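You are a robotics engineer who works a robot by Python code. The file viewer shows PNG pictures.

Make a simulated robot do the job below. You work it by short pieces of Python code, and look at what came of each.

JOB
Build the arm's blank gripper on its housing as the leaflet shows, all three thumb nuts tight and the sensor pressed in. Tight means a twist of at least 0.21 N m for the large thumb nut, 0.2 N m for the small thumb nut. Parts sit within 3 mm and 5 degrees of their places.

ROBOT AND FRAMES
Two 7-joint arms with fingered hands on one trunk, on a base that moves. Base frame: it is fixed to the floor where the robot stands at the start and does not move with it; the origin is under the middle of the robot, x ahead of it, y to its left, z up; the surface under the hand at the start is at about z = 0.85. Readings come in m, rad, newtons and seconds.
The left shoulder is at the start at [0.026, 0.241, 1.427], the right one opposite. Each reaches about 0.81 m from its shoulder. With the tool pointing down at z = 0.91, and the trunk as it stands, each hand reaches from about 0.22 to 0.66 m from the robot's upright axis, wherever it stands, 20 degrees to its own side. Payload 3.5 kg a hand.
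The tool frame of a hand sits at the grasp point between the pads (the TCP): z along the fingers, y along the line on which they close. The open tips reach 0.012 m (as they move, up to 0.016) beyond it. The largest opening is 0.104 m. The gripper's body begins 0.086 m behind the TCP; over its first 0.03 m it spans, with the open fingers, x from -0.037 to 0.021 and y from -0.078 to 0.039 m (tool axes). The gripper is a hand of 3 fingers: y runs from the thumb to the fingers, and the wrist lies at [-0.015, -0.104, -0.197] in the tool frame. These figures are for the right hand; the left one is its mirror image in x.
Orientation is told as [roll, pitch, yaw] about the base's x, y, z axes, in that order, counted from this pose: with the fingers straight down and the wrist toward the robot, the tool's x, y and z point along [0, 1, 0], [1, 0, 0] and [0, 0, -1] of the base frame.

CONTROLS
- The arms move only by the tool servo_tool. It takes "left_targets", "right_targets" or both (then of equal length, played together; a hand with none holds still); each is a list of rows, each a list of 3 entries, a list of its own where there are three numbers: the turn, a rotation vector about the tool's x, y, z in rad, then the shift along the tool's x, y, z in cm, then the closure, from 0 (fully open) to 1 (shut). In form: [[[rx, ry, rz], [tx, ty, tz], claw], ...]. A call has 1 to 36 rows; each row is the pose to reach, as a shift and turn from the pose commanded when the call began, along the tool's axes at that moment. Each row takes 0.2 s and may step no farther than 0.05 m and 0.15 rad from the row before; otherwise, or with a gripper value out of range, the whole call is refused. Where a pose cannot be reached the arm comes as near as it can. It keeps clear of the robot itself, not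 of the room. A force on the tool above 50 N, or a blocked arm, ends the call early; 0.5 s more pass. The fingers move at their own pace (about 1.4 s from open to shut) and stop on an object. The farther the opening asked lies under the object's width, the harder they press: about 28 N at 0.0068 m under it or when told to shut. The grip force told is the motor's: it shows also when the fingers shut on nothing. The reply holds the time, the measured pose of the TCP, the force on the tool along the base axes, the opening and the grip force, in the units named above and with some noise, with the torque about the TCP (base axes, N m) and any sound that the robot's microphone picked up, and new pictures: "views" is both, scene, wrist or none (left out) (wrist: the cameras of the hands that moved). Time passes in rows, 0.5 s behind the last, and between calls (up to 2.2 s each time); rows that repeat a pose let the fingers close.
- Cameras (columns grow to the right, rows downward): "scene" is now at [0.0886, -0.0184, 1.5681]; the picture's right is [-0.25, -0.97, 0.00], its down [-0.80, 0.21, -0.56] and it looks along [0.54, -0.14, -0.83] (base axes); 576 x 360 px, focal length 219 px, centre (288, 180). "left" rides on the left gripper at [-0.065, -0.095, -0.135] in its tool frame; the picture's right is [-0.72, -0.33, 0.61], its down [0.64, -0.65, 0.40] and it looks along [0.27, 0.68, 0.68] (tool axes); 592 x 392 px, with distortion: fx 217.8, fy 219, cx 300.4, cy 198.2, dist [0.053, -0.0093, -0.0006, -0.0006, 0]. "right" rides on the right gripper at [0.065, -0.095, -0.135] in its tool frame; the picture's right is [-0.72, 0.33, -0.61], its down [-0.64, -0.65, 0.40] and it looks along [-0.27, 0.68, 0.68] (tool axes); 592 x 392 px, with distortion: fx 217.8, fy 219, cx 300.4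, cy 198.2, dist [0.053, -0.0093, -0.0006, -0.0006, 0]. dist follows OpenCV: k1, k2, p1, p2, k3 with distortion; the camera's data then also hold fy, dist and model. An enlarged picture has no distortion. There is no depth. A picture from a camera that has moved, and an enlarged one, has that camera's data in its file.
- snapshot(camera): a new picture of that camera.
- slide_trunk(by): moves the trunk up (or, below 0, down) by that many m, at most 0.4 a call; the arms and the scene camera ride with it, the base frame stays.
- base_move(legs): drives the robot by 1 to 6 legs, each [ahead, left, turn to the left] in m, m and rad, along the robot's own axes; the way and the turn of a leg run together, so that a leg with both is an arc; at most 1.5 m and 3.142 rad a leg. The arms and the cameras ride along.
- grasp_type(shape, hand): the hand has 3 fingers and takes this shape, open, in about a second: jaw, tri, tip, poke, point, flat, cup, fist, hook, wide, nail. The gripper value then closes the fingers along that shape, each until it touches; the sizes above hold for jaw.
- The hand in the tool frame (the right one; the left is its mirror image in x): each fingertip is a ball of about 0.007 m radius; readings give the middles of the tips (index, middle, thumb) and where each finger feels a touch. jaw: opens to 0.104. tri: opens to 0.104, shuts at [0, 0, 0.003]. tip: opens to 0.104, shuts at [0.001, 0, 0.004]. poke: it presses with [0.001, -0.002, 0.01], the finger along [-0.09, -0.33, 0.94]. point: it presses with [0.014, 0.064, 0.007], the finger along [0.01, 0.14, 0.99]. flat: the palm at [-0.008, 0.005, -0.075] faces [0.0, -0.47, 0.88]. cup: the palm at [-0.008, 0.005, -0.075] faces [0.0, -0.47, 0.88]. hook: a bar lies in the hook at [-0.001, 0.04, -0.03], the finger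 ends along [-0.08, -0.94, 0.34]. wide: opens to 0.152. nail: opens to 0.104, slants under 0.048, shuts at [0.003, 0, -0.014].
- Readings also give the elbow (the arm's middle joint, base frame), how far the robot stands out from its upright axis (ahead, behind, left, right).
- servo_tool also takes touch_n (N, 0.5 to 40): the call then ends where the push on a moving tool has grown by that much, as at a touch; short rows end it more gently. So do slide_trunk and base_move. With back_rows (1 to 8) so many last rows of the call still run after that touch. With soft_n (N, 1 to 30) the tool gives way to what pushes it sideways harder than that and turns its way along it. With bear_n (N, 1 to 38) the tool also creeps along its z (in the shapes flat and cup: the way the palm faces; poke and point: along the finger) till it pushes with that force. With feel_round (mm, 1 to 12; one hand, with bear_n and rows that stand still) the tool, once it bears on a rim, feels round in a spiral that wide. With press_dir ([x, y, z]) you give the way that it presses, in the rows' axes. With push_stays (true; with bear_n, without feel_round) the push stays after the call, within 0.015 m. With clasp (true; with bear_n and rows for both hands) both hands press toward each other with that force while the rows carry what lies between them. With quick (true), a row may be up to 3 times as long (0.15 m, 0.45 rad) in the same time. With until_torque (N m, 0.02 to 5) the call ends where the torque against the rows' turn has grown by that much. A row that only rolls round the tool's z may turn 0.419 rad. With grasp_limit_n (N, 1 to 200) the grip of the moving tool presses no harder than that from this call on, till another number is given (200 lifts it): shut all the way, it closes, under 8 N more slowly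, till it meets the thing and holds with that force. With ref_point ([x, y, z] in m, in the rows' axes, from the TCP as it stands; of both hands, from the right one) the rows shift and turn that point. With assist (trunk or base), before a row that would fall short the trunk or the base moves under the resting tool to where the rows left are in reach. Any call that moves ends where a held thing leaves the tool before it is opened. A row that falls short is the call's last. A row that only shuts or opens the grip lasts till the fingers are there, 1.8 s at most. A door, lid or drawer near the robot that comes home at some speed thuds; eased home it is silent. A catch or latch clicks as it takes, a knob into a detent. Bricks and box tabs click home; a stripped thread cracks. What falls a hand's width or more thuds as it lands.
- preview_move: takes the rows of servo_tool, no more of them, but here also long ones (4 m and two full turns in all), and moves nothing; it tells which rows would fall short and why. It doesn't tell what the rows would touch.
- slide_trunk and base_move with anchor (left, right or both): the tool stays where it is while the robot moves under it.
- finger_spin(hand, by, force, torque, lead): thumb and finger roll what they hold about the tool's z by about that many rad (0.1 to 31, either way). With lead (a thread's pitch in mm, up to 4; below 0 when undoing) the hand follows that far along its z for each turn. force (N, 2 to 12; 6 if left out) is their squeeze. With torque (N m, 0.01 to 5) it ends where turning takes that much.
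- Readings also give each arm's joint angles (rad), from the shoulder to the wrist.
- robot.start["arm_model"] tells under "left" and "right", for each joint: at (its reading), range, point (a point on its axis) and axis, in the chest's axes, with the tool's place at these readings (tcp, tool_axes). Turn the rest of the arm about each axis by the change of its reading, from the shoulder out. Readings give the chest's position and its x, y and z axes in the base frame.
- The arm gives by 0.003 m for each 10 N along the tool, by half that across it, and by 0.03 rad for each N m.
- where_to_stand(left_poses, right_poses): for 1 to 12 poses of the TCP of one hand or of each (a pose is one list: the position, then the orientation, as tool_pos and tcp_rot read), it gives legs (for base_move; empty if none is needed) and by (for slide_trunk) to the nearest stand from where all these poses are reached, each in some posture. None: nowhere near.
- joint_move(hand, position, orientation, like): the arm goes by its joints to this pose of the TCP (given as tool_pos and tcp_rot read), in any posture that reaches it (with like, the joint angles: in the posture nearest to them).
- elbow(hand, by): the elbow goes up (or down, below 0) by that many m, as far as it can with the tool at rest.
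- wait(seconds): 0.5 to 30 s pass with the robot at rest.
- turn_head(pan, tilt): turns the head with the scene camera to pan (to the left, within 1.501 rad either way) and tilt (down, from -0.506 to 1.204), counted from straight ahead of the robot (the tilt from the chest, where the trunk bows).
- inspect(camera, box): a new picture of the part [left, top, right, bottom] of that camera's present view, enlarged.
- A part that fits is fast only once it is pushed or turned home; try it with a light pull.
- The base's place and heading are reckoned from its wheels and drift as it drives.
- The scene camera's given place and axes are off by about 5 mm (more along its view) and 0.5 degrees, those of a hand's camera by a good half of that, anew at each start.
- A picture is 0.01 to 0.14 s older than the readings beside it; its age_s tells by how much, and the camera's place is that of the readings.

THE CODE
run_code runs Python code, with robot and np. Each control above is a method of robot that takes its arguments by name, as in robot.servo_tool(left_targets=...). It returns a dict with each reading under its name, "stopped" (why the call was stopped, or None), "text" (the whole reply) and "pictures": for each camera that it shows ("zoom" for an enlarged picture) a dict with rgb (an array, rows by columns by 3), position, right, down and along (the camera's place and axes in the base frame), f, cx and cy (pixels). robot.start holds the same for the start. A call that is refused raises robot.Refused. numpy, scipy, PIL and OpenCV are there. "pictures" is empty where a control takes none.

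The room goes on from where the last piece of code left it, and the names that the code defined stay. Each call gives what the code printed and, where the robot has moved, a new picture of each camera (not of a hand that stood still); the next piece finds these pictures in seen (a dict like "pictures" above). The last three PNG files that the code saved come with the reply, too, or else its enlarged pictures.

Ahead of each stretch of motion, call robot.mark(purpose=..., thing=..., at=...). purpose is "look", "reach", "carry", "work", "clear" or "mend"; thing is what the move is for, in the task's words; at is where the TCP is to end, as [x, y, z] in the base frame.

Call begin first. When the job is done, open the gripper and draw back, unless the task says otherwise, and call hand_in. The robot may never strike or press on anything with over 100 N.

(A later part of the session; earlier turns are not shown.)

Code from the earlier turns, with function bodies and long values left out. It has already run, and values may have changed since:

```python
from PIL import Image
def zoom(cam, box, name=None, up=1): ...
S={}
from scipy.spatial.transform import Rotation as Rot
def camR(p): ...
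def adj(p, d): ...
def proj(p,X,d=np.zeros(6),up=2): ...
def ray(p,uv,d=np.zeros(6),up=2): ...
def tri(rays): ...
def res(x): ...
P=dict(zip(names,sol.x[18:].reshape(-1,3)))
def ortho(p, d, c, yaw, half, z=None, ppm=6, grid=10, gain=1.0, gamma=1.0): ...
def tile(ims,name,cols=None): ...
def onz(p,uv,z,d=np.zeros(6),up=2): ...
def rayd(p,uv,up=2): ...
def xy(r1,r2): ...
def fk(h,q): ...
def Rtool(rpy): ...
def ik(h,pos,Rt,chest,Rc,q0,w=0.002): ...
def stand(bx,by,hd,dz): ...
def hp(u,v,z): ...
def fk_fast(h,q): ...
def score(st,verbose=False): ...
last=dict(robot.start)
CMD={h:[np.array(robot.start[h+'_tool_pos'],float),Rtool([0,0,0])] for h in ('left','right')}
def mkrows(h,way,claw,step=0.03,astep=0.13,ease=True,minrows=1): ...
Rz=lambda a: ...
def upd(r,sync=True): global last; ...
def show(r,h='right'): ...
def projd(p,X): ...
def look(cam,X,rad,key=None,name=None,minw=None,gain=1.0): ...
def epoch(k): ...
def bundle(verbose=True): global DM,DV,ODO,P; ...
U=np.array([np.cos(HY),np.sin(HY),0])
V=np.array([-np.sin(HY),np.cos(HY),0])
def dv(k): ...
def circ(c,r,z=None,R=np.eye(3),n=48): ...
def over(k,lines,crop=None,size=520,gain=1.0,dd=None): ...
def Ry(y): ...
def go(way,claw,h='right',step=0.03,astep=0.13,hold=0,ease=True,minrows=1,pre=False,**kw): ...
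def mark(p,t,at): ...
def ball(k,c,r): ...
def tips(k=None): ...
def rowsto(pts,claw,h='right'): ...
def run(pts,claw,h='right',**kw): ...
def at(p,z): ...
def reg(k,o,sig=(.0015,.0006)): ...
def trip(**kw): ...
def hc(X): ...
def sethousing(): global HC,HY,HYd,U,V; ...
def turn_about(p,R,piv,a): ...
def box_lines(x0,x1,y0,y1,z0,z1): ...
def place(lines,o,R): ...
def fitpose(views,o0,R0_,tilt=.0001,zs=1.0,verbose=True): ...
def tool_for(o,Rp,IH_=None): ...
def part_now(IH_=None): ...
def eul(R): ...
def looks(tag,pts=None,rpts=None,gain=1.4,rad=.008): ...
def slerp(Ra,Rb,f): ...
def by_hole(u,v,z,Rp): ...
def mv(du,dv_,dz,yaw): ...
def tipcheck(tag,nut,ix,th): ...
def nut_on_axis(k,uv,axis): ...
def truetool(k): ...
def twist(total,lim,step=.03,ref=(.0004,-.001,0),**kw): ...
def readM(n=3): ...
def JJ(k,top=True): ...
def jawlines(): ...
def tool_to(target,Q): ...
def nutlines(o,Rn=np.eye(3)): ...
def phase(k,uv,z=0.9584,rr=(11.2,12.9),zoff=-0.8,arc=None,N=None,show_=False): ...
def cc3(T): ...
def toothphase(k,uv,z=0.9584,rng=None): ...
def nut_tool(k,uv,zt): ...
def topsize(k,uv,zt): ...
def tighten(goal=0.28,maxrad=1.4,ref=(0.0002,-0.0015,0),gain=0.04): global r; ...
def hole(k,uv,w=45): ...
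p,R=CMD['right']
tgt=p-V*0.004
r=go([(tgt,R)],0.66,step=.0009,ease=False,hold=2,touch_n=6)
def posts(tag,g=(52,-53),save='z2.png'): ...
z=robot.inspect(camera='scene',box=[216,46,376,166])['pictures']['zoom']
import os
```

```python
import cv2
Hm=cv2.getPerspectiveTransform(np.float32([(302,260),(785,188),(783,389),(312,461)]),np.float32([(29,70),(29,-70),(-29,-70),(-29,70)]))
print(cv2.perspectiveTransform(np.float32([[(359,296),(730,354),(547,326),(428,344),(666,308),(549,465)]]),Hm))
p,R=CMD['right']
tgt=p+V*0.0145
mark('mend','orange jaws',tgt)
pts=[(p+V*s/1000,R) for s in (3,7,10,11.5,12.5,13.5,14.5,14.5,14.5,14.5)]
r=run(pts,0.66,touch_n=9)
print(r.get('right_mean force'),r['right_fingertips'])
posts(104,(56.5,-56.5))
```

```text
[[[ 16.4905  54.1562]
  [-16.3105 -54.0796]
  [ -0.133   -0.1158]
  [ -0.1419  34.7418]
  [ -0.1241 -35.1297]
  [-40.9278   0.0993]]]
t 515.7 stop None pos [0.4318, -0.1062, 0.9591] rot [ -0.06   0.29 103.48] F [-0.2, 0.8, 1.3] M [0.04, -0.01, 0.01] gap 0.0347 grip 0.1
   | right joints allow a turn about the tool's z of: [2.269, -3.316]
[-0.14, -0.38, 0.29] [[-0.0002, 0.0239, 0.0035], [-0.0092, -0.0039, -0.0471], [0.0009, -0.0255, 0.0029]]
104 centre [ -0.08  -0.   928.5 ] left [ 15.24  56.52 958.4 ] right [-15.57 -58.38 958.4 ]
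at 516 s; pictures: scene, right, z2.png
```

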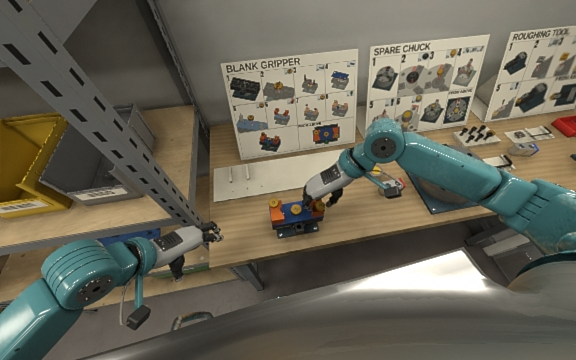

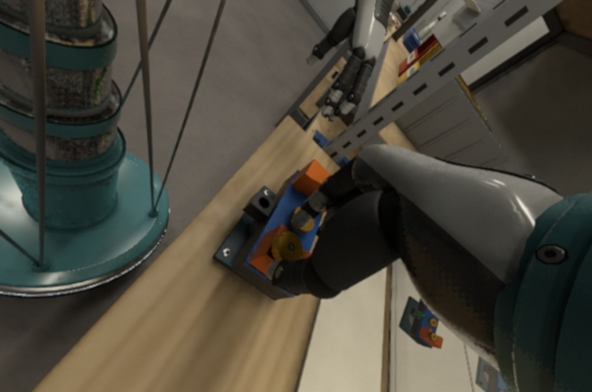

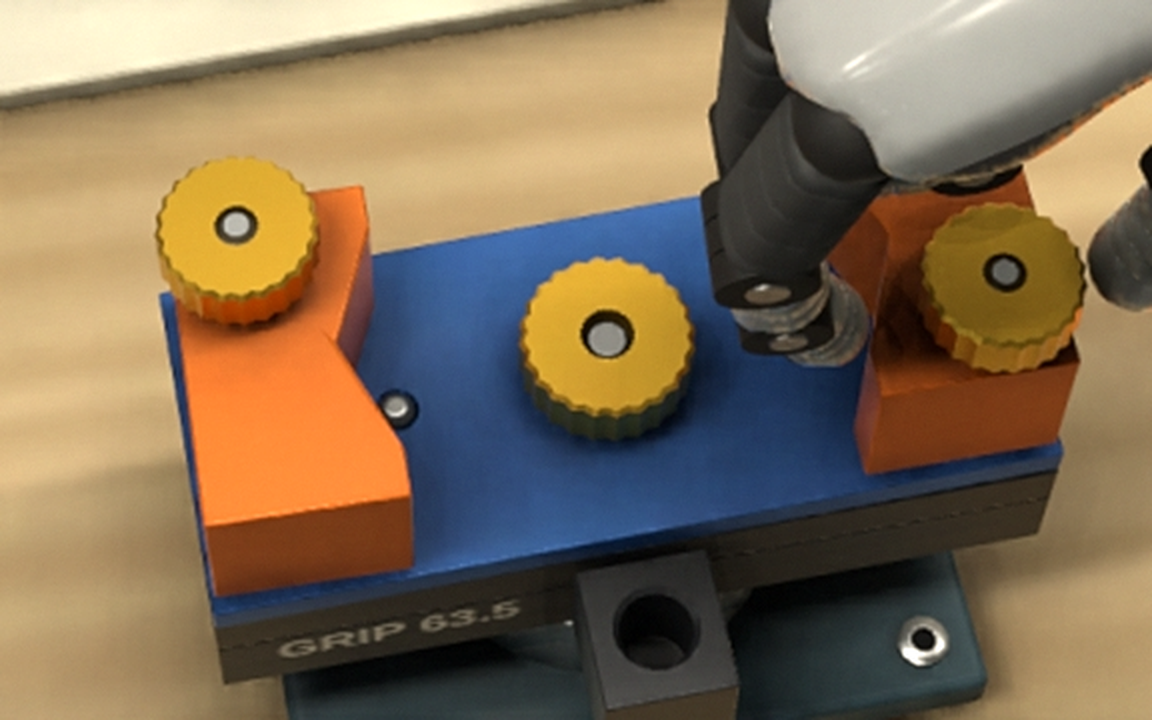

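```python
p,R=CMD['right']
tgt=p+V*0.0055
mark('mend','orange jaws',tgt)
pts=[(p+V*s/1000,R) for s in (1,2,3,4,4.8,5.5,5.5,5.5,5.5)]
r=run(pts,0.66,touch_n=9)
print(r.get('right_mean force'),r['right_fingertips'])
posts(105,(56,-55.5))
```

```text
t 517.9 stop None pos [0.4307, -0.1017, 0.9595] rot [ -0.06   0.29 103.48] F [1.1, -1.5, 0.7] M [0.02, -0.02, -0.02] gap 0.0341 grip 0.0
   | right_touch: [-, -, [0.0002, -0.0188, 0.0033]]
   | right joints allow a turn about the tool's z of: [2.269, -3.316]
[0.41, -1.07, 0.79] [[-0.0002, 0.0239, 0.0035], [-0.0092, -0.0039, -0.0471], [0.0009, -0.0255, 0.0029]]
105 centre [ -0.13  -0.01 928.5 ] left [ 15.25  56.52 958.4 ] right [-15.74 -55.81 958.4 ]
at 518 s; pictures: scene, right, z2.png
```

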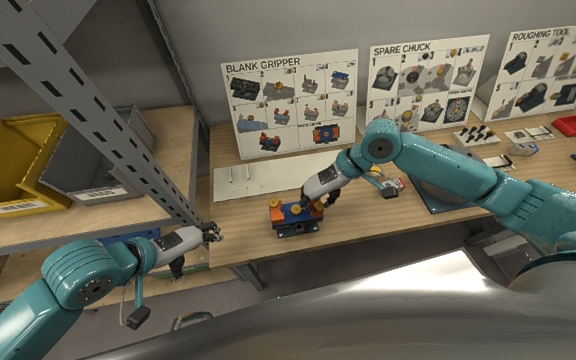

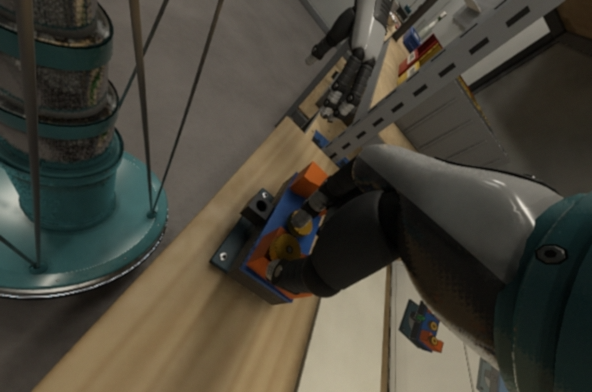

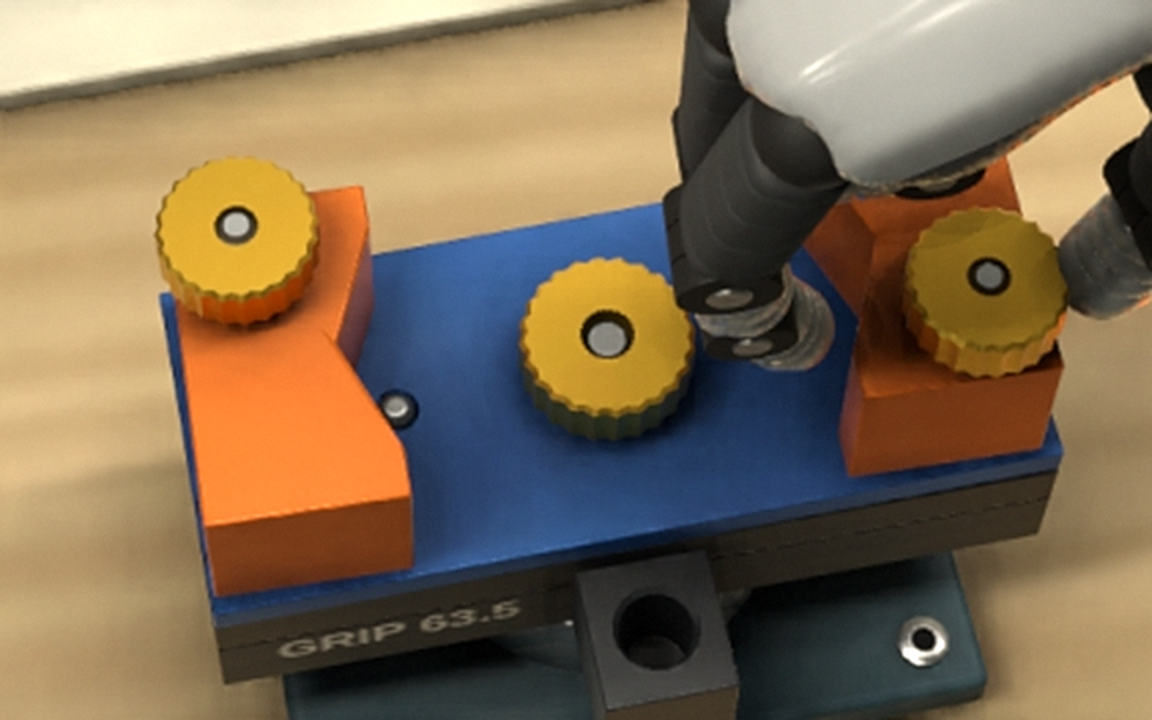

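```python
p,R=CMD['right']
tgt=p+V*0.003
mark('mend','orange jaws',tgt)
pts=[(p+V*s/1000,R) for s in (.8,1.6,2.3,3,3,3,3)]
r=run(pts,0.66,touch_n=9)
print(r.get('right_mean force'),r['right_fingertips'])
posts(106,(55.5,-54))
```

```text
t 519.8 stop None pos [0.4304, -0.0984, 0.9589] rot [ -0.06   0.29 103.48] F [1.2, -2.1, 0.0] M [0.03, 0.01, -0.02] gap 0.0346 grip 0.1
   | right_touch: [-, -, [-0.0001, -0.0203, 0.0031]]
   | right joints allow a turn about the tool's z of: [2.269, -3.316]
[0.27, -2.53, 0.38] [[-0.0002, 0.0239, 0.0035], [-0.0092, -0.0039, -0.0471], [-0.0005, -0.027, 0.0036]]
106 centre [ -0.02  -0.01 928.5 ] left [ 15.26  56.36 958.4 ] right [-15.41 -54.48 958.4 ]
at 520 s; pictures: scene, z2.png
```

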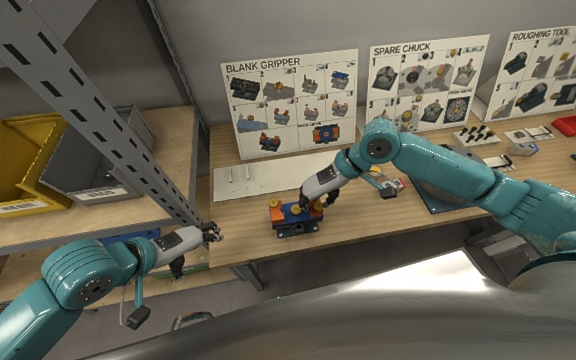

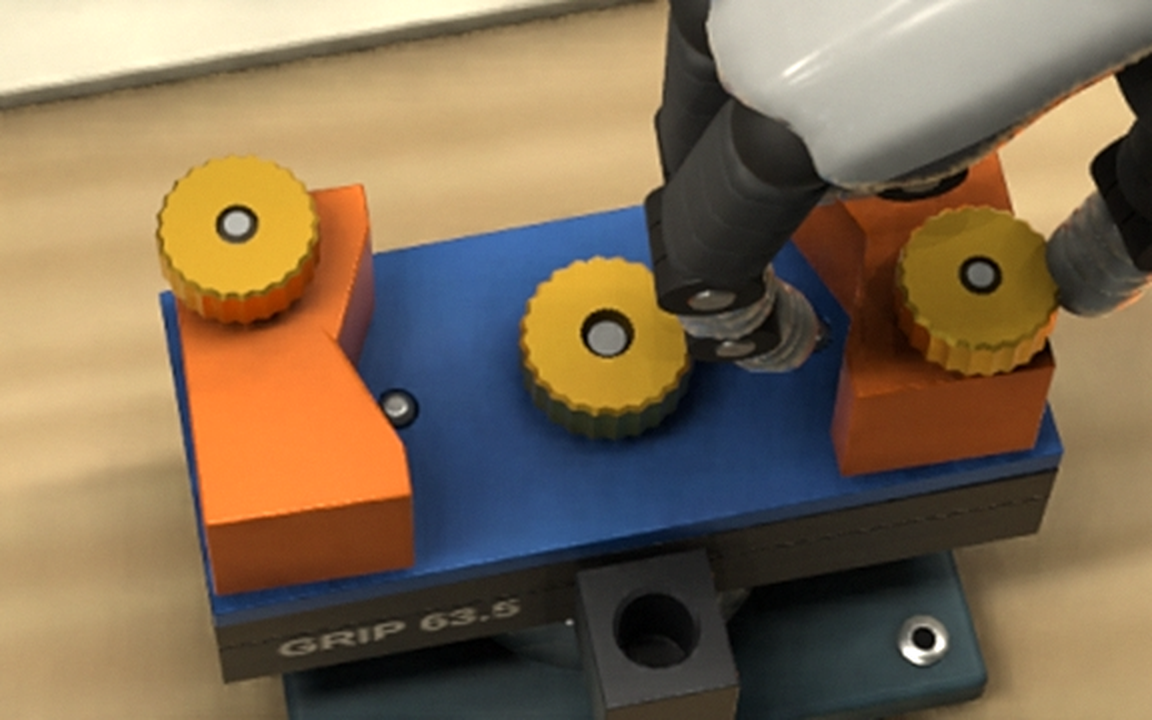

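```python
p,R=CMD['right']
tgt=p+V*0.0015
mark('mend','orange jaws',tgt)
pts=[(p+V*s/1000,R) for s in (.5,1,1.5,1.5,1.5)]
r=run(pts,0.66,touch_n=9)
print(r.get('right_mean force'),r['right_fingertips'])
posts(107,(55.5,-53.5))
```

```text
t 521.0 stop None pos [0.4299, -0.0982, 0.9589] rot [ -0.06   0.29 103.48] F [0.8, -4.9, -0.2] M [-0.04, 0.01, -0.03] gap 0.0343 grip 0.1
   | right_touch: [-, -, [-0.0005, -0.021, 0.0025]]
   | right joints allow a turn about the tool's z of: [2.269, -3.316]
[0.63, -3.65, 0.1] [[-0.0002, 0.0239, 0.0035], [-0.0092, -0.0039, -0.0471], [-0.0005, -0.027, 0.0036]]
107 centre [  0.07   0.11 928.5 ] left [ 15.24  56.11 958.4 ] right [-15.27 -54.18 958.4 ]
at 521 s; pictures: scene, z2.png
```

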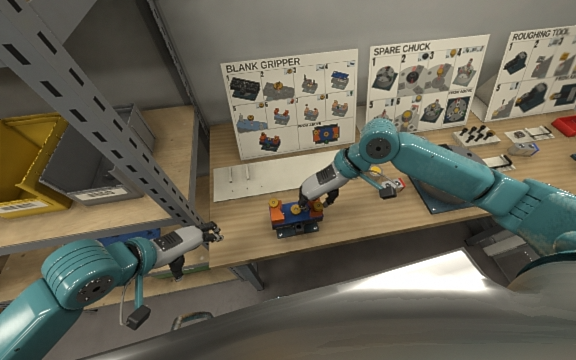

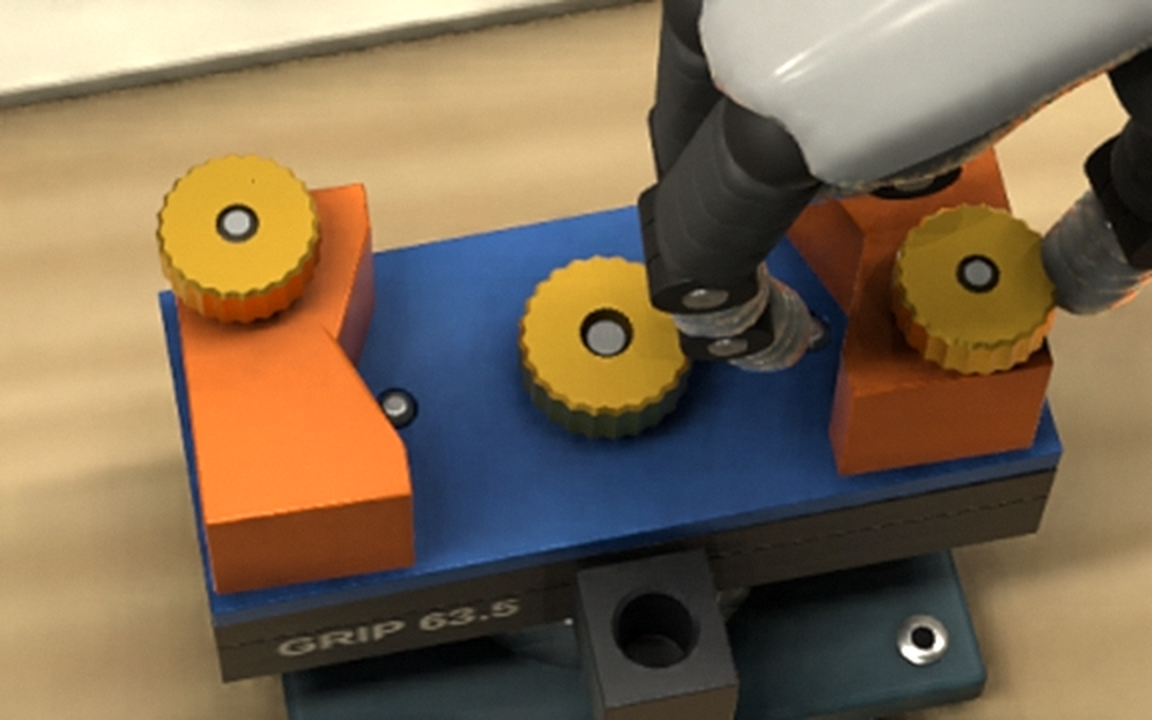

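```python
for k,v in P.items():
    try: print(k,np.round(v,4),np.round(hc(v),1))
    except Exception as e: print(k,v)
z=robot.inspect(camera='scene',box=[262,62,298,98])['pictures']['zoom']
Image.fromarray(z['rgb']).resize((z['rgb'].shape[1]*2,z['rgb'].shape[0]*2),Image.LANCZOS).save('z1.png')
```

```text
FL [0.4441 0.0231 0.9085] [ 28.7  69.8 908.5]
FR [ 0.4766 -0.1127  0.9084] [ 28.6 -69.8 908.4]
NL [0.3881 0.0098 0.9084] [-28.8  69.9 908.4]
NR [ 0.4209 -0.126   0.9084] [-28.7 -69.7 908.4]
cC [0.5895 0.1531 0.8734] [200.5 162.2 873.4]
cFR [0.6378 0.0947 0.8733] [233.8  94.1 873.3]
cNL [0.5406 0.2104 0.8733] [166.3 229.3 873.3]
cNR [0.5816 0.0766 0.8732] [174.9  89.6 873.2]
cR [0.5997 0.1193 0.8742] [202.5 126.9 874.2]
dpF [0.5987 0.0095 0.872 ] [175.9  20.4 872. ]
dpN [0.5681 0.021  0.872 ] [148.8  38.8 872. ]
hub [0.5833 0.0154 0.8752] [162.2  29.7 875.2]
j1A [ 0.4696 -0.2054  0.8797] [   0.2 -158.4  879.7]
j1B [ 0.448  -0.1564  0.8797] [  -9.5 -105.6  879.7]
j1C [ 0.419  -0.1694  0.8797] [ -40.6 -111.5  879.7]
j1Cb [ 0.4194 -0.1694  0.851 ] [ -40.2 -111.6  851. ]
j1D [ 0.441  -0.2182  0.8797] [ -30.7 -164.1  879.7]
j1V [ 0.4383 -0.191   0.8771] [ -27.  -137.   877.1]
j1h [ 0.4556 -0.2001  0.8799] [ -12.3 -149.9  879.9]
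j2A [ 0.4558 -0.3403  0.8797] [ -44.9 -286.3  879.7]
j2Ab [ 0.4566 -0.3413  0.849 ] [ -44.3 -287.4  849. ]
j2D [ 0.4861 -0.3327  0.8797] [ -13.6 -286.   879.7]
j2h [ 0.469  -0.3485  0.8789] [ -33.9 -297.3  878.9]
leaf [0.647  0.1431 0.8556] [254.  139.  855.6]
mFR [ 0.7136 -0.2246  0.8579] [ 232.9 -234.1  857.9]
mNR [ 0.5889 -0.2542  0.858 ] [ 104.7 -233.6  858. ]
nutA [ 0.6614 -0.1224  0.8715] [ 206.  -122.5  871.5]
nutB [ 0.6256 -0.1432  0.8715] [ 166.3 -134.3  871.5]
nutL [ 0.6319 -0.077   0.8721] [187.9 -71.4 872.1]
pinL [ 0.4243 -0.0174  0.9151] [ -0.   35.  915.1]
pinR [ 0.4407 -0.0855  0.9153] [ -0.  -35.  915.3]
s1 [ 0.5919 -0.1104  0.9179] [141.2 -94.6 917.9]
s1h [ 0.5755 -0.0592  0.8678] [137.2 -41.  867.8]
s2 [ 0.5986 -0.1864  0.9181] [ 130.  -170.1  918.1]
s2h [ 0.6512 -0.1717  0.8684] [ 184.5 -168.   868.4]
scrL [ 0.3858 -0.0111  0.8623] [-35.9  50.1 862.3]
scrR [ 0.4092 -0.1084  0.8619] [-36.  -49.9 861.9]
sens [ 0.6149 -0.2131  0.8978] [ 139.6 -199.8  897.8]
sock [ 0.3926 -0.0609  0.9047] [-41.    0.1 904.7]
stud [ 0.4326 -0.0514  0.9267] [  0.1   0.  926.7]
PL [0.4357 0.0047 0.9581] [ 16.2  53.8 958.1]
PR [ 0.4296 -0.1043  0.9583] [-15.1 -50.7 958.3]
cvNL [0.3881 0.0098 0.9141] [-28.8  69.9 914.1]
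cvFL [0.4445 0.023  0.9141] [ 29.   69.6 914.1]
JLA [0.4435 0.0175 0.9455] [ 26.8  64.5 945.5]
JLB [0.3913 0.0056 0.9455] [-26.8  65.1 945.5]
JLC [ 0.3984 -0.0252  0.9455] [-27.   33.5 945.5]
JLD [ 0.4506 -0.0131  0.9455] [ 26.6  33.1 945.5]
JLha [0.4402 0.0122 0.9455] [ 22.4  60.1 945.5]
JLhb [0.4281 0.0094 0.9455] [ 10.   60.2 945.5]
JLhc [ 0.4309 -0.0027  0.9455] [  9.9  47.8 945.5]
JLhd [0.443  0.0001 0.9455] [ 22.3  47.7 945.5]
JRA [ 0.4214 -0.1171  0.9454] [-26.1 -61.2 945.4]
JRB [ 0.4736 -0.1046  0.9454] [ 27.5 -61.3 945.4]
JRC [ 0.4662 -0.0739  0.9454] [ 27.5 -29.7 945.4]
JRD [ 0.4141 -0.0865  0.9454] [-26.1 -29.8 945.4]
JRha [ 0.4247 -0.1117  0.9454] [-21.7 -56.7 945.4]
JRhb [ 0.4375 -0.1122  0.9455] [ -9.3 -60.2 945.5]
JRhc [ 0.4347 -0.1001  0.9455] [ -9.3 -47.8 945.5]
JRhd [ 0.4226 -0.103   0.9455] [-21.7 -47.8 945.5]
nL [0.4363 0.0007 0.9584] [ 15.9  49.8 958.4]
nutTop [ 0.4326 -0.0514  0.9285] [  0.1   0.  928.5]
at 521 s; pictures: z1.png
```

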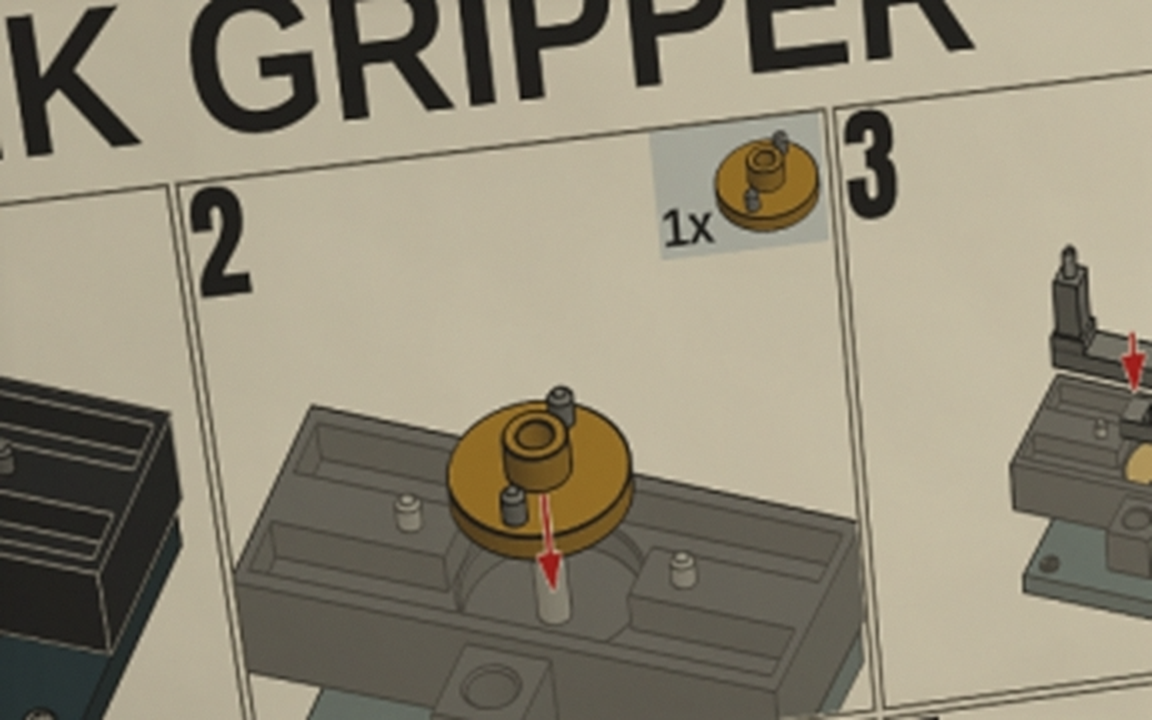

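```python
p,R=CMD['right']
tgt=p+V*0.001
mark('mend','orange jaws',tgt)
pts=[(p+V*s/1000,R) for s in (.35,.7,1,1)]
r=run(pts,0.66,touch_n=9)
print(r.get('right_mean force'),r['right_fingertips'])
posts(108,(55.5,-53.5))
```

```text
t 522.0 stop None pos [0.4302, -0.0978, 0.9585] rot [ -0.11   0.4  103.42] F [0.4, -5.2, -0.5] M [-0.03, 0.0, -0.01] gap 0.0354 grip 0.1
   | right_touch: [-, -, [-0.0004, -0.0199, 0.0024]]
   | right joints allow a turn about the tool's z of: [2.269, -3.316]
None [[-0.0002, 0.0239, 0.0035], [-0.0092, -0.0039, -0.0471], [0.0003, -0.0258, 0.0024]]
108 centre [ -0.1   -0.02 928.5 ] left [ 15.48  55.14 958.4 ] right [-14.87 -53.27 958.4 ]
at 522 s; pictures: scene, z2.png
```

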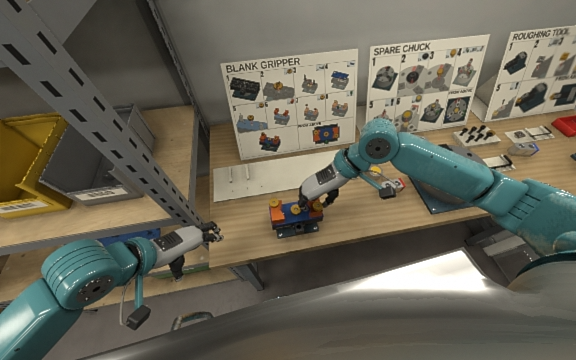

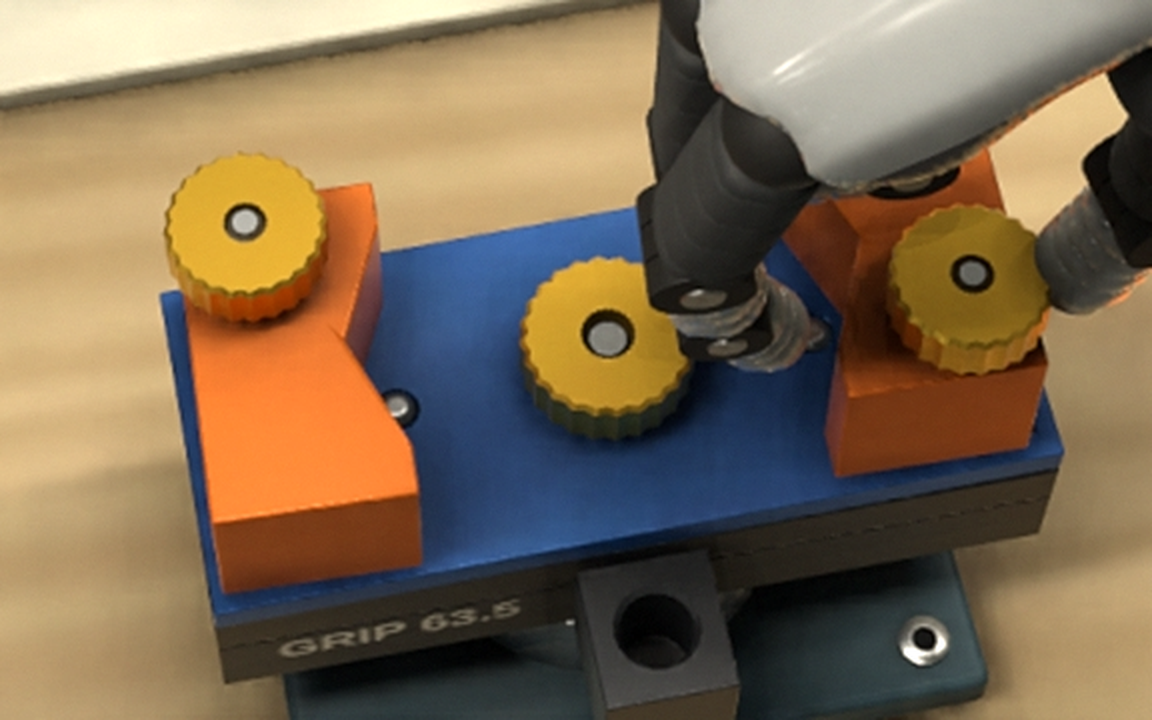

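```python
p,R=CMD['right']
YS=97.
hov=at(P['sens'],0.926)
way=[(p-V*0.0065,R),(p-V*0.0075+[0,0,.024],R),(at(p-V*.02+U*.03,0.992),Ry(102)),(at(P['sens']-U*.02+V*.015,0.975),Ry(YS)),(hov,Ry(YS))]
rows=mkrows('right',way,0.66,step=.03)
print(robot.preview_move(right_targets=rows)['text'])
# path rows: slow and straight out of the nut, then flowing
pts=[(p-V*.003,R),(p-V*.007,R),(p-V*.0075+[0,0,.008],R),(p-V*.008+[0,0,.022],R)]
sv=CMD['right']; CMD['right']=[pts[-1][0],R]
rr=mkrows('right',way[2:],0.66,step=.032)
p1,R1=CMD['right']; CMD['right']=sv
pts+=[(p1+R1@np.array(t)/100,R1@Rot.from_rotvec(w).as_matrix()) for w,t,c in rr]
print(len(pts)); print(robot.preview_move(right_targets=rowsto(pts,0.66,'right'))['text'])
for q,_ in pts: print(np.round(hc(q),1))
```

```text
every row is in reach
right fingertips at the last pose, as now bent (base frame): [[0.61, -0.187, 0.922], [0.623, -0.214, 0.973], [0.617, -0.237, 0.923]]
13
every row is in reach
right fingertips at the last pose, as now bent (base frame): [[0.61, -0.187, 0.922], [0.623, -0.214, 0.973], [0.617, -0.237, 0.923]]
[-13.1 -47.5 958.5]
[-13.1 -51.5 958.5]
[-13.1 -52.  966.5]
[-13.1 -52.5 980.5]
[  0.5 -58.  985.7]
[ 24.9 -73.8 990.7]
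[ 44.9 -97.3 987.4]
[  64.9 -120.8  984. ]
[  85.  -144.2  980.7]
[ 105.  -167.7  977.4]
[ 122.7 -187.1  967.5]
[ 133.9 -195.6  939.8]
[ 139.6 -199.8  926. ]
at 522 s; pictures: scene
```

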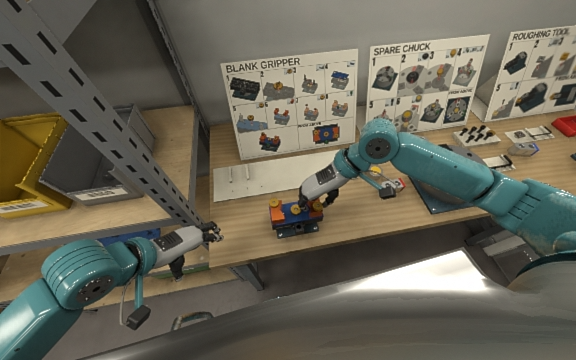

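```python
mark('clear','orange jaws',pts[3][0])
run(pts[:4],0.66)
mark('reach','sensor',hov)
r=go(way[2:],0.66,step=.03)
posts(109,(55.2,-53.5),save='z0.png')
looks(109,[P['sens'],at(P['sens'],.86),at(P['sens'],.935)],rad=.022)
```

```text
t 523.2 stop None pos [0.4303, -0.1039, 0.98] rot [ -0.11   0.23 103.36] F [0.6, -0.2, -0.8] M [0.01, 0.02, 0.0] gap 0.0315 grip 0.1
   | right joints allow a turn about the tool's z of: [2.094, -3.316]
t 525.6 stop None pos [0.6166, -0.2128, 0.9275] rot [ 0.11 -0.06 97.  ] F [0.2, 1.1, 0.4] M [-0.01, 0.02, 0.0] gap 0.0339 grip 0.0
   | right joints allow a turn about the tool's z of: [4.712, -1.745]
109 centre [ -0.07   0.03 928.5 ] left [ 15.39  55.1  958.4 ] right [-15.09 -53.62 958.4 ]
at 526 s; pictures: scene, right, z1.png, z2.png, z3.png
```

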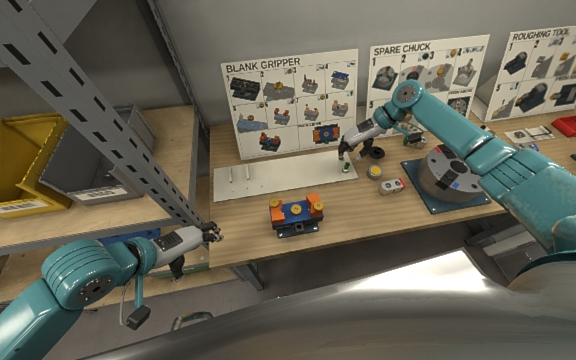

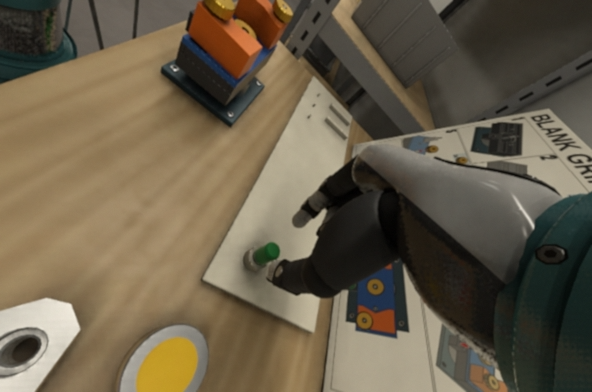

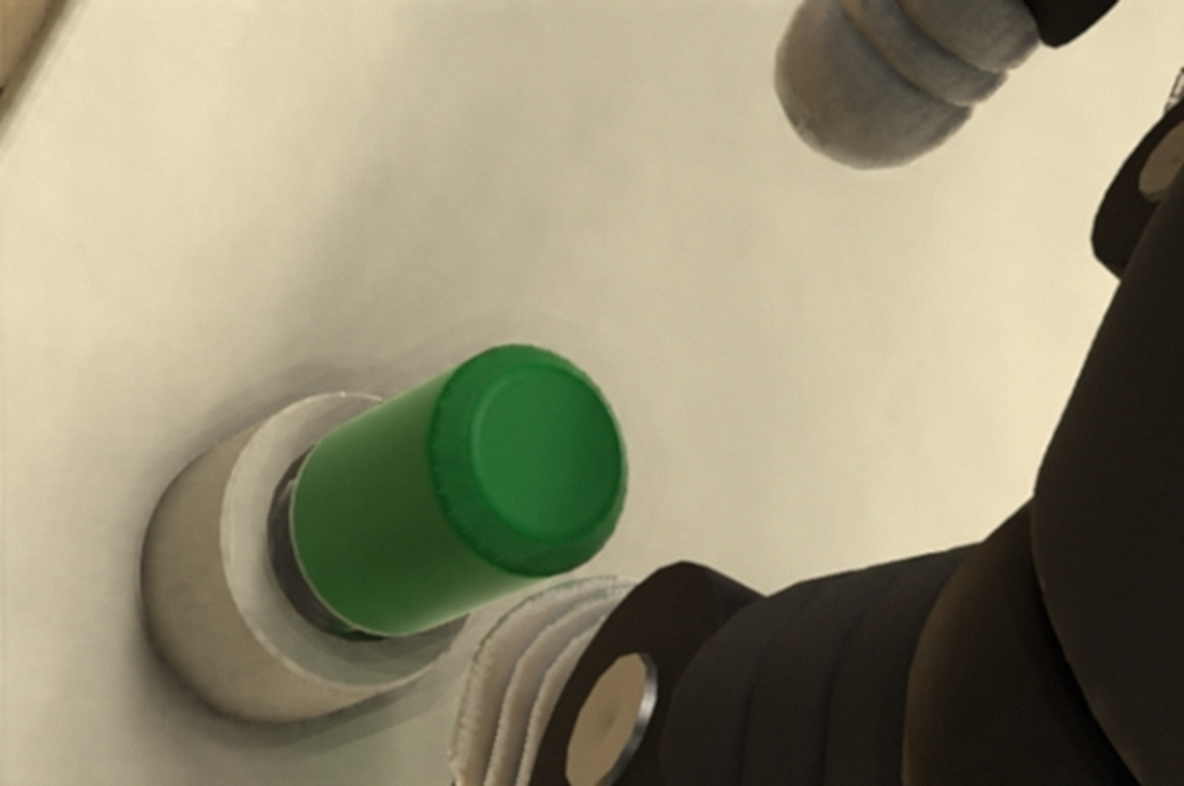

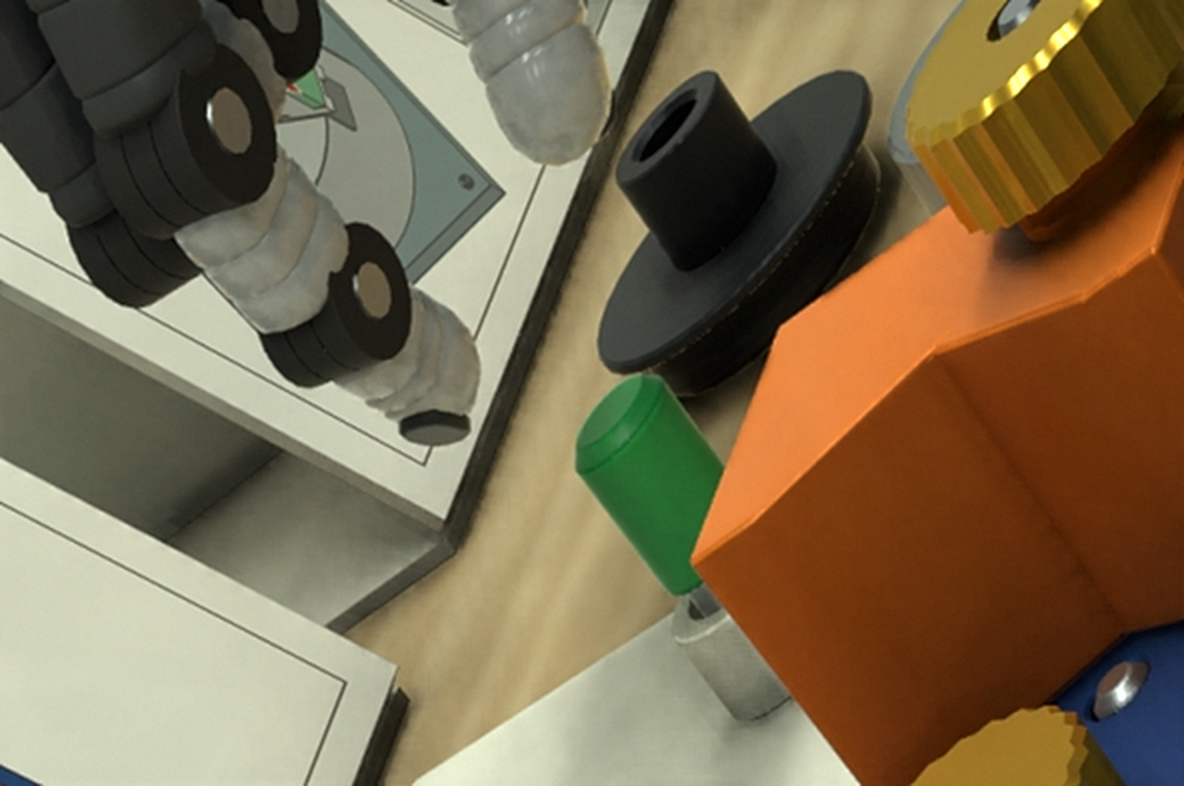

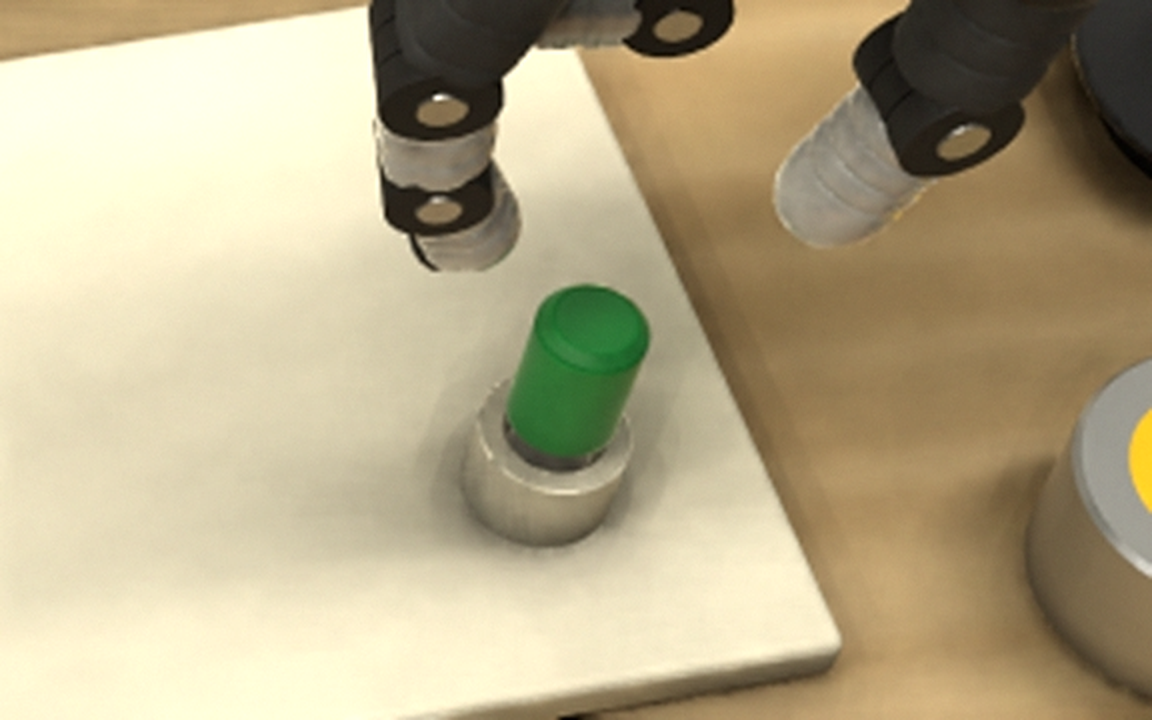

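```python
for k in ('R109','L109','S109'): DV.pop(k,None)
print('proj',proj(S['L109_a'],P['sens'],DM[1]),proj(S['S109_a'],P['sens'],DM[0]),proj(S['R109_a'],P['sens'],DM[2]))
DV['S109']=DM[0]*1; DV['L109']=DM[1]*1; DV['R109']=DM[2]*1
print(trip(L109_a=(613,415),S109_a=(593,319)))
print(trip(L109_a=(613,415),S109_a=(593,319),R109_a=(546,452)))
for zt in (27,28.5,30,31.5): print(zt,nut_tool('R109_a',(546,452),zt))
reg('R109_a',{'sens':(546,452)},sig=(.003,.002))
pt,Rt=truetool('R109_a'); print(pt, Rt.T@(P['sens']-pt)*1000)
print(last['right_fingertips'])
# tips from left + scene
print('thumb',trip(L109_a=(552,112),S109_a=(826,198)),'index',trip(L109_a=(435,375),S109_a=(472,222)))
```

```text
proj [610.6751 409.9433] [593.3636 322.689 ] [530.0382 408.6791]
(array([ 0.616 , -0.2135,  0.8969]), [2.0, 2.0])
(array([ 0.6172, -0.2141,  0.8964]), [5.5, 4.5, 11.5])
27 [ 0.1585 -3.5457 27.    ]
28.5 [-0.436  -2.6814 28.5   ]
30 [-1.0305 -1.8171 30.    ]
31.5 [-1.625  -0.9528 31.5   ]
R109_a e [ 0.0008 -0.0004  0.0002 -0.001  -0.0027  0.0003] res [0.1]
[ 0.6139 -0.2114  0.9278] [-0.9047 -1.846  29.9728]
[[-0.0002, 0.0239, 0.0035], [-0.0092, -0.0039, -0.0471], [-0.0005, -0.0258, 0.0032]]
thumb (array([ 0.6192, -0.2393,  0.9217]), [3.1, 3.0]) index (array([ 0.6131, -0.1914,  0.9211]), [0.5, 0.5])
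at 526 s; pictures: none, as the robot has not moved
```

```python
p,R=CMD['right']
g=p+R@np.array([-0.0008,0.0015,0.034])
mark('reach','sensor',g)
pts=[(p+R@np.array([-0.0008*f,0.0015*f,z/1000]),R) for f,z in ((.5,5),(1,15),(1,25),(1,31),(1,34))]
r=run(pts,0.70)
looks(110,[P['sens'],at(P['sens'],.865),at(P['sens'],.905)],rad=.022)
```

```text
t 526.8 stop None pos [0.6163, -0.2124, 0.8922] rot [ 0.11  0.   97.  ] F [-0.5, 0.3, -0.6] M [-0.03, 0.01, -0.01] gap 0.0331 grip 0.0
   | right joints allow a turn about the tool's z of: [4.363, -0.873]
at 527 s; pictures: scene, right, z1.png, z2.png, z3.png
```

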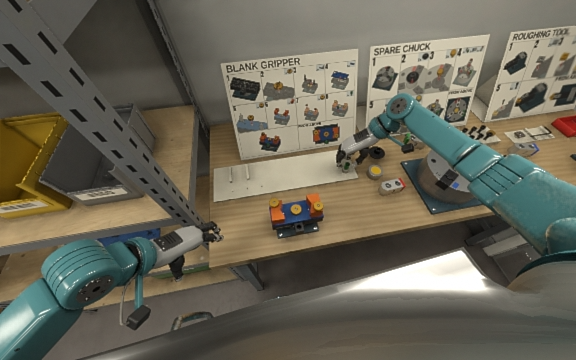

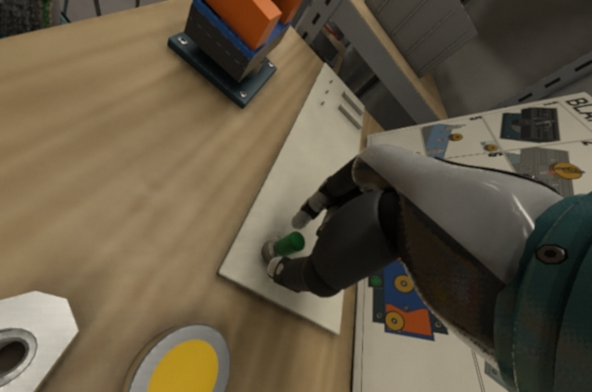

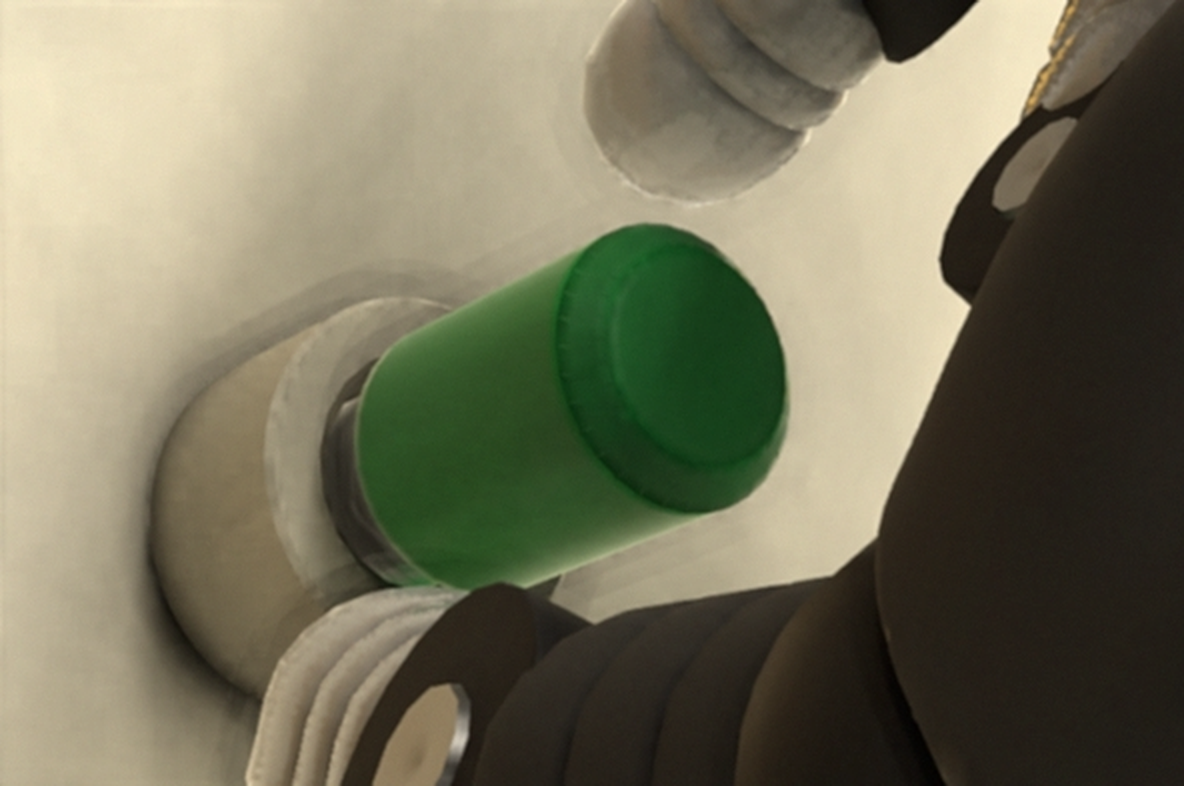

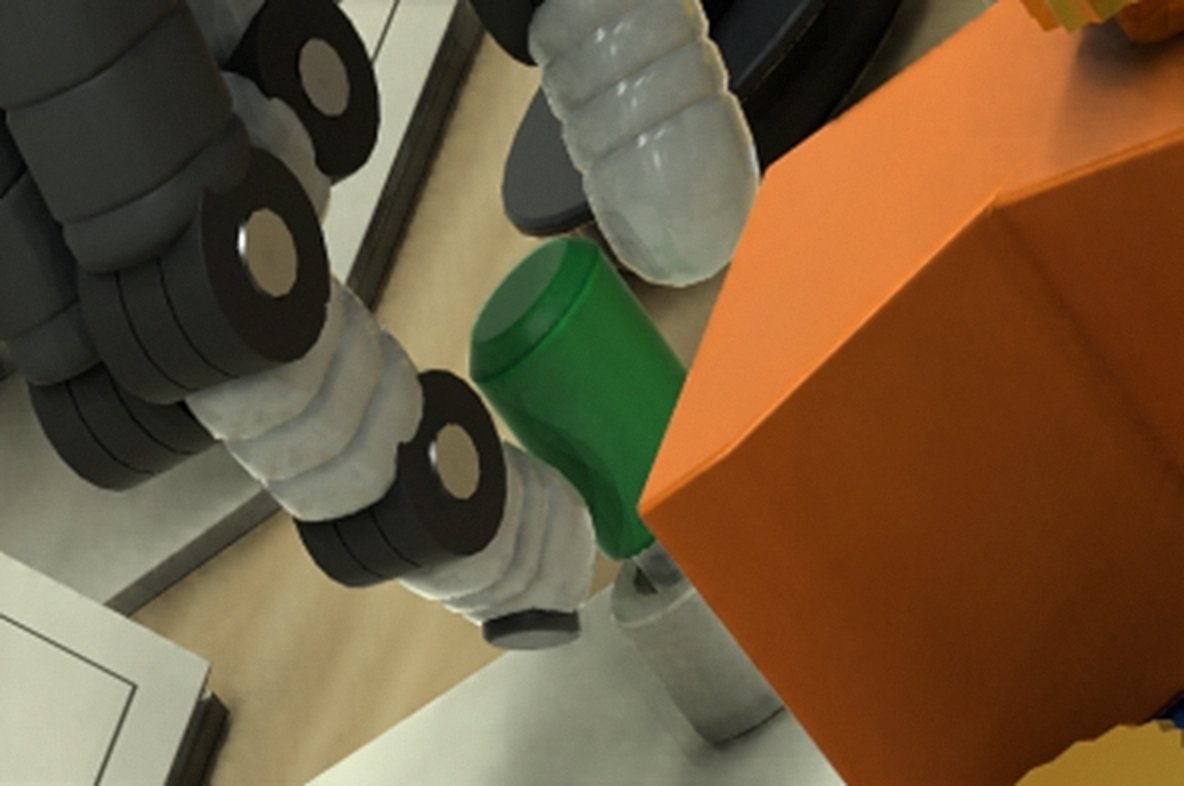

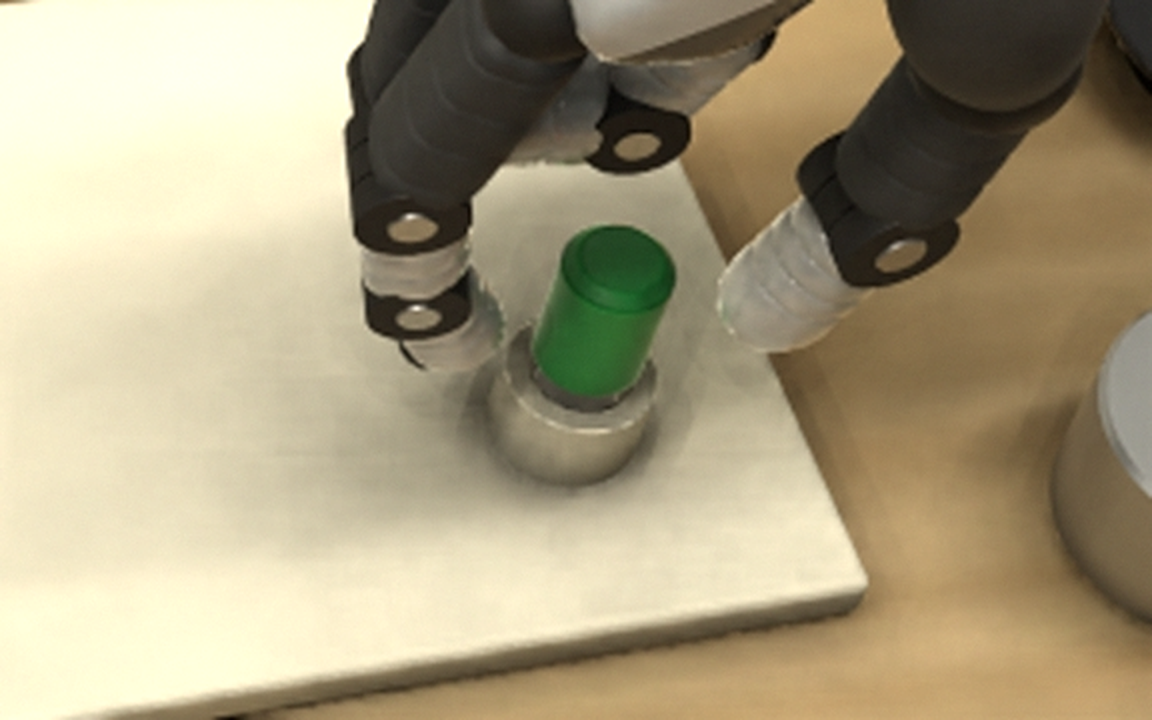

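```python
DV['S110']=DM[0]*1; DV['L110']=DM[1]*1; DV['R110']=DM[2]*1
for zt in (-7,-5.5,-4): print(zt,nut_tool('R110_a',(697,354),zt))
print('sens',trip(L110_a=(522,295),S110_a=(619,258)))
print('thumb',trip(L110_a=(678,212),S110_a=(770,302)),'index',trip(L110_a=(540,545),S110_a=(455,322)))
print(last['right_fingertips'])
```

```text
-7 [-1.1094 -3.3969 -7.    ]
-5.5 [-1.8775 -2.3001 -5.5   ]
-4 [-2.6457 -1.2033 -4.    ]
sens (array([ 0.616 , -0.2135,  0.8971]), [1.7, 1.1])
thumb (array([ 0.6179, -0.237 ,  0.8865]), [3.7, 2.5]) index (array([ 0.6112, -0.1926,  0.8868]), [7.7, 5.1])
[[0.0002, 0.023, 0.0041], [-0.0092, -0.0039, -0.0471], [-0.0001, -0.0224, 0.0032]]
at 527 s; pictures: none, as the robot has not moved
```

```python
p,R=CMD['right']
g=p+R@np.array([-0.0012,0.0004,-0.0006])
mark('reach','sensor',g)
rows=rowsto([(g,R)],0.76,'right')+rowsto([(g,R)],1.0,'right')
r=upd(robot.servo_tool(right_targets=rows,grasp_limit_n=7)); show(r)
print(r['right_fingertips'])
looks(111,[P['sens'],at(P['sens'],.865),at(P['sens'],.905)],rad=.022)
```

```text
t 528.5 stop None pos [0.6169, -0.2117, 0.8925] rot [ 0.  0. 97.] F [0.4, 0.3, -0.8] M [-0.01, -0.04, 0.01] gap 0.0138 grip 7.3
   | right_touch: [[0.0009, 0.0062, 0.0039], -, [0.0003, -0.0084, 0.0029]]
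   | right joints allow a turn about the tool's z of: [4.363, -0.873]
[[0.001, 0.0122, 0.0038], [-0.0085, -0.0043, -0.0498], [-0.0004, -0.0143, 0.0035]]
at 528 s; pictures: scene, right, z1.png, z2.png, z3.png
```

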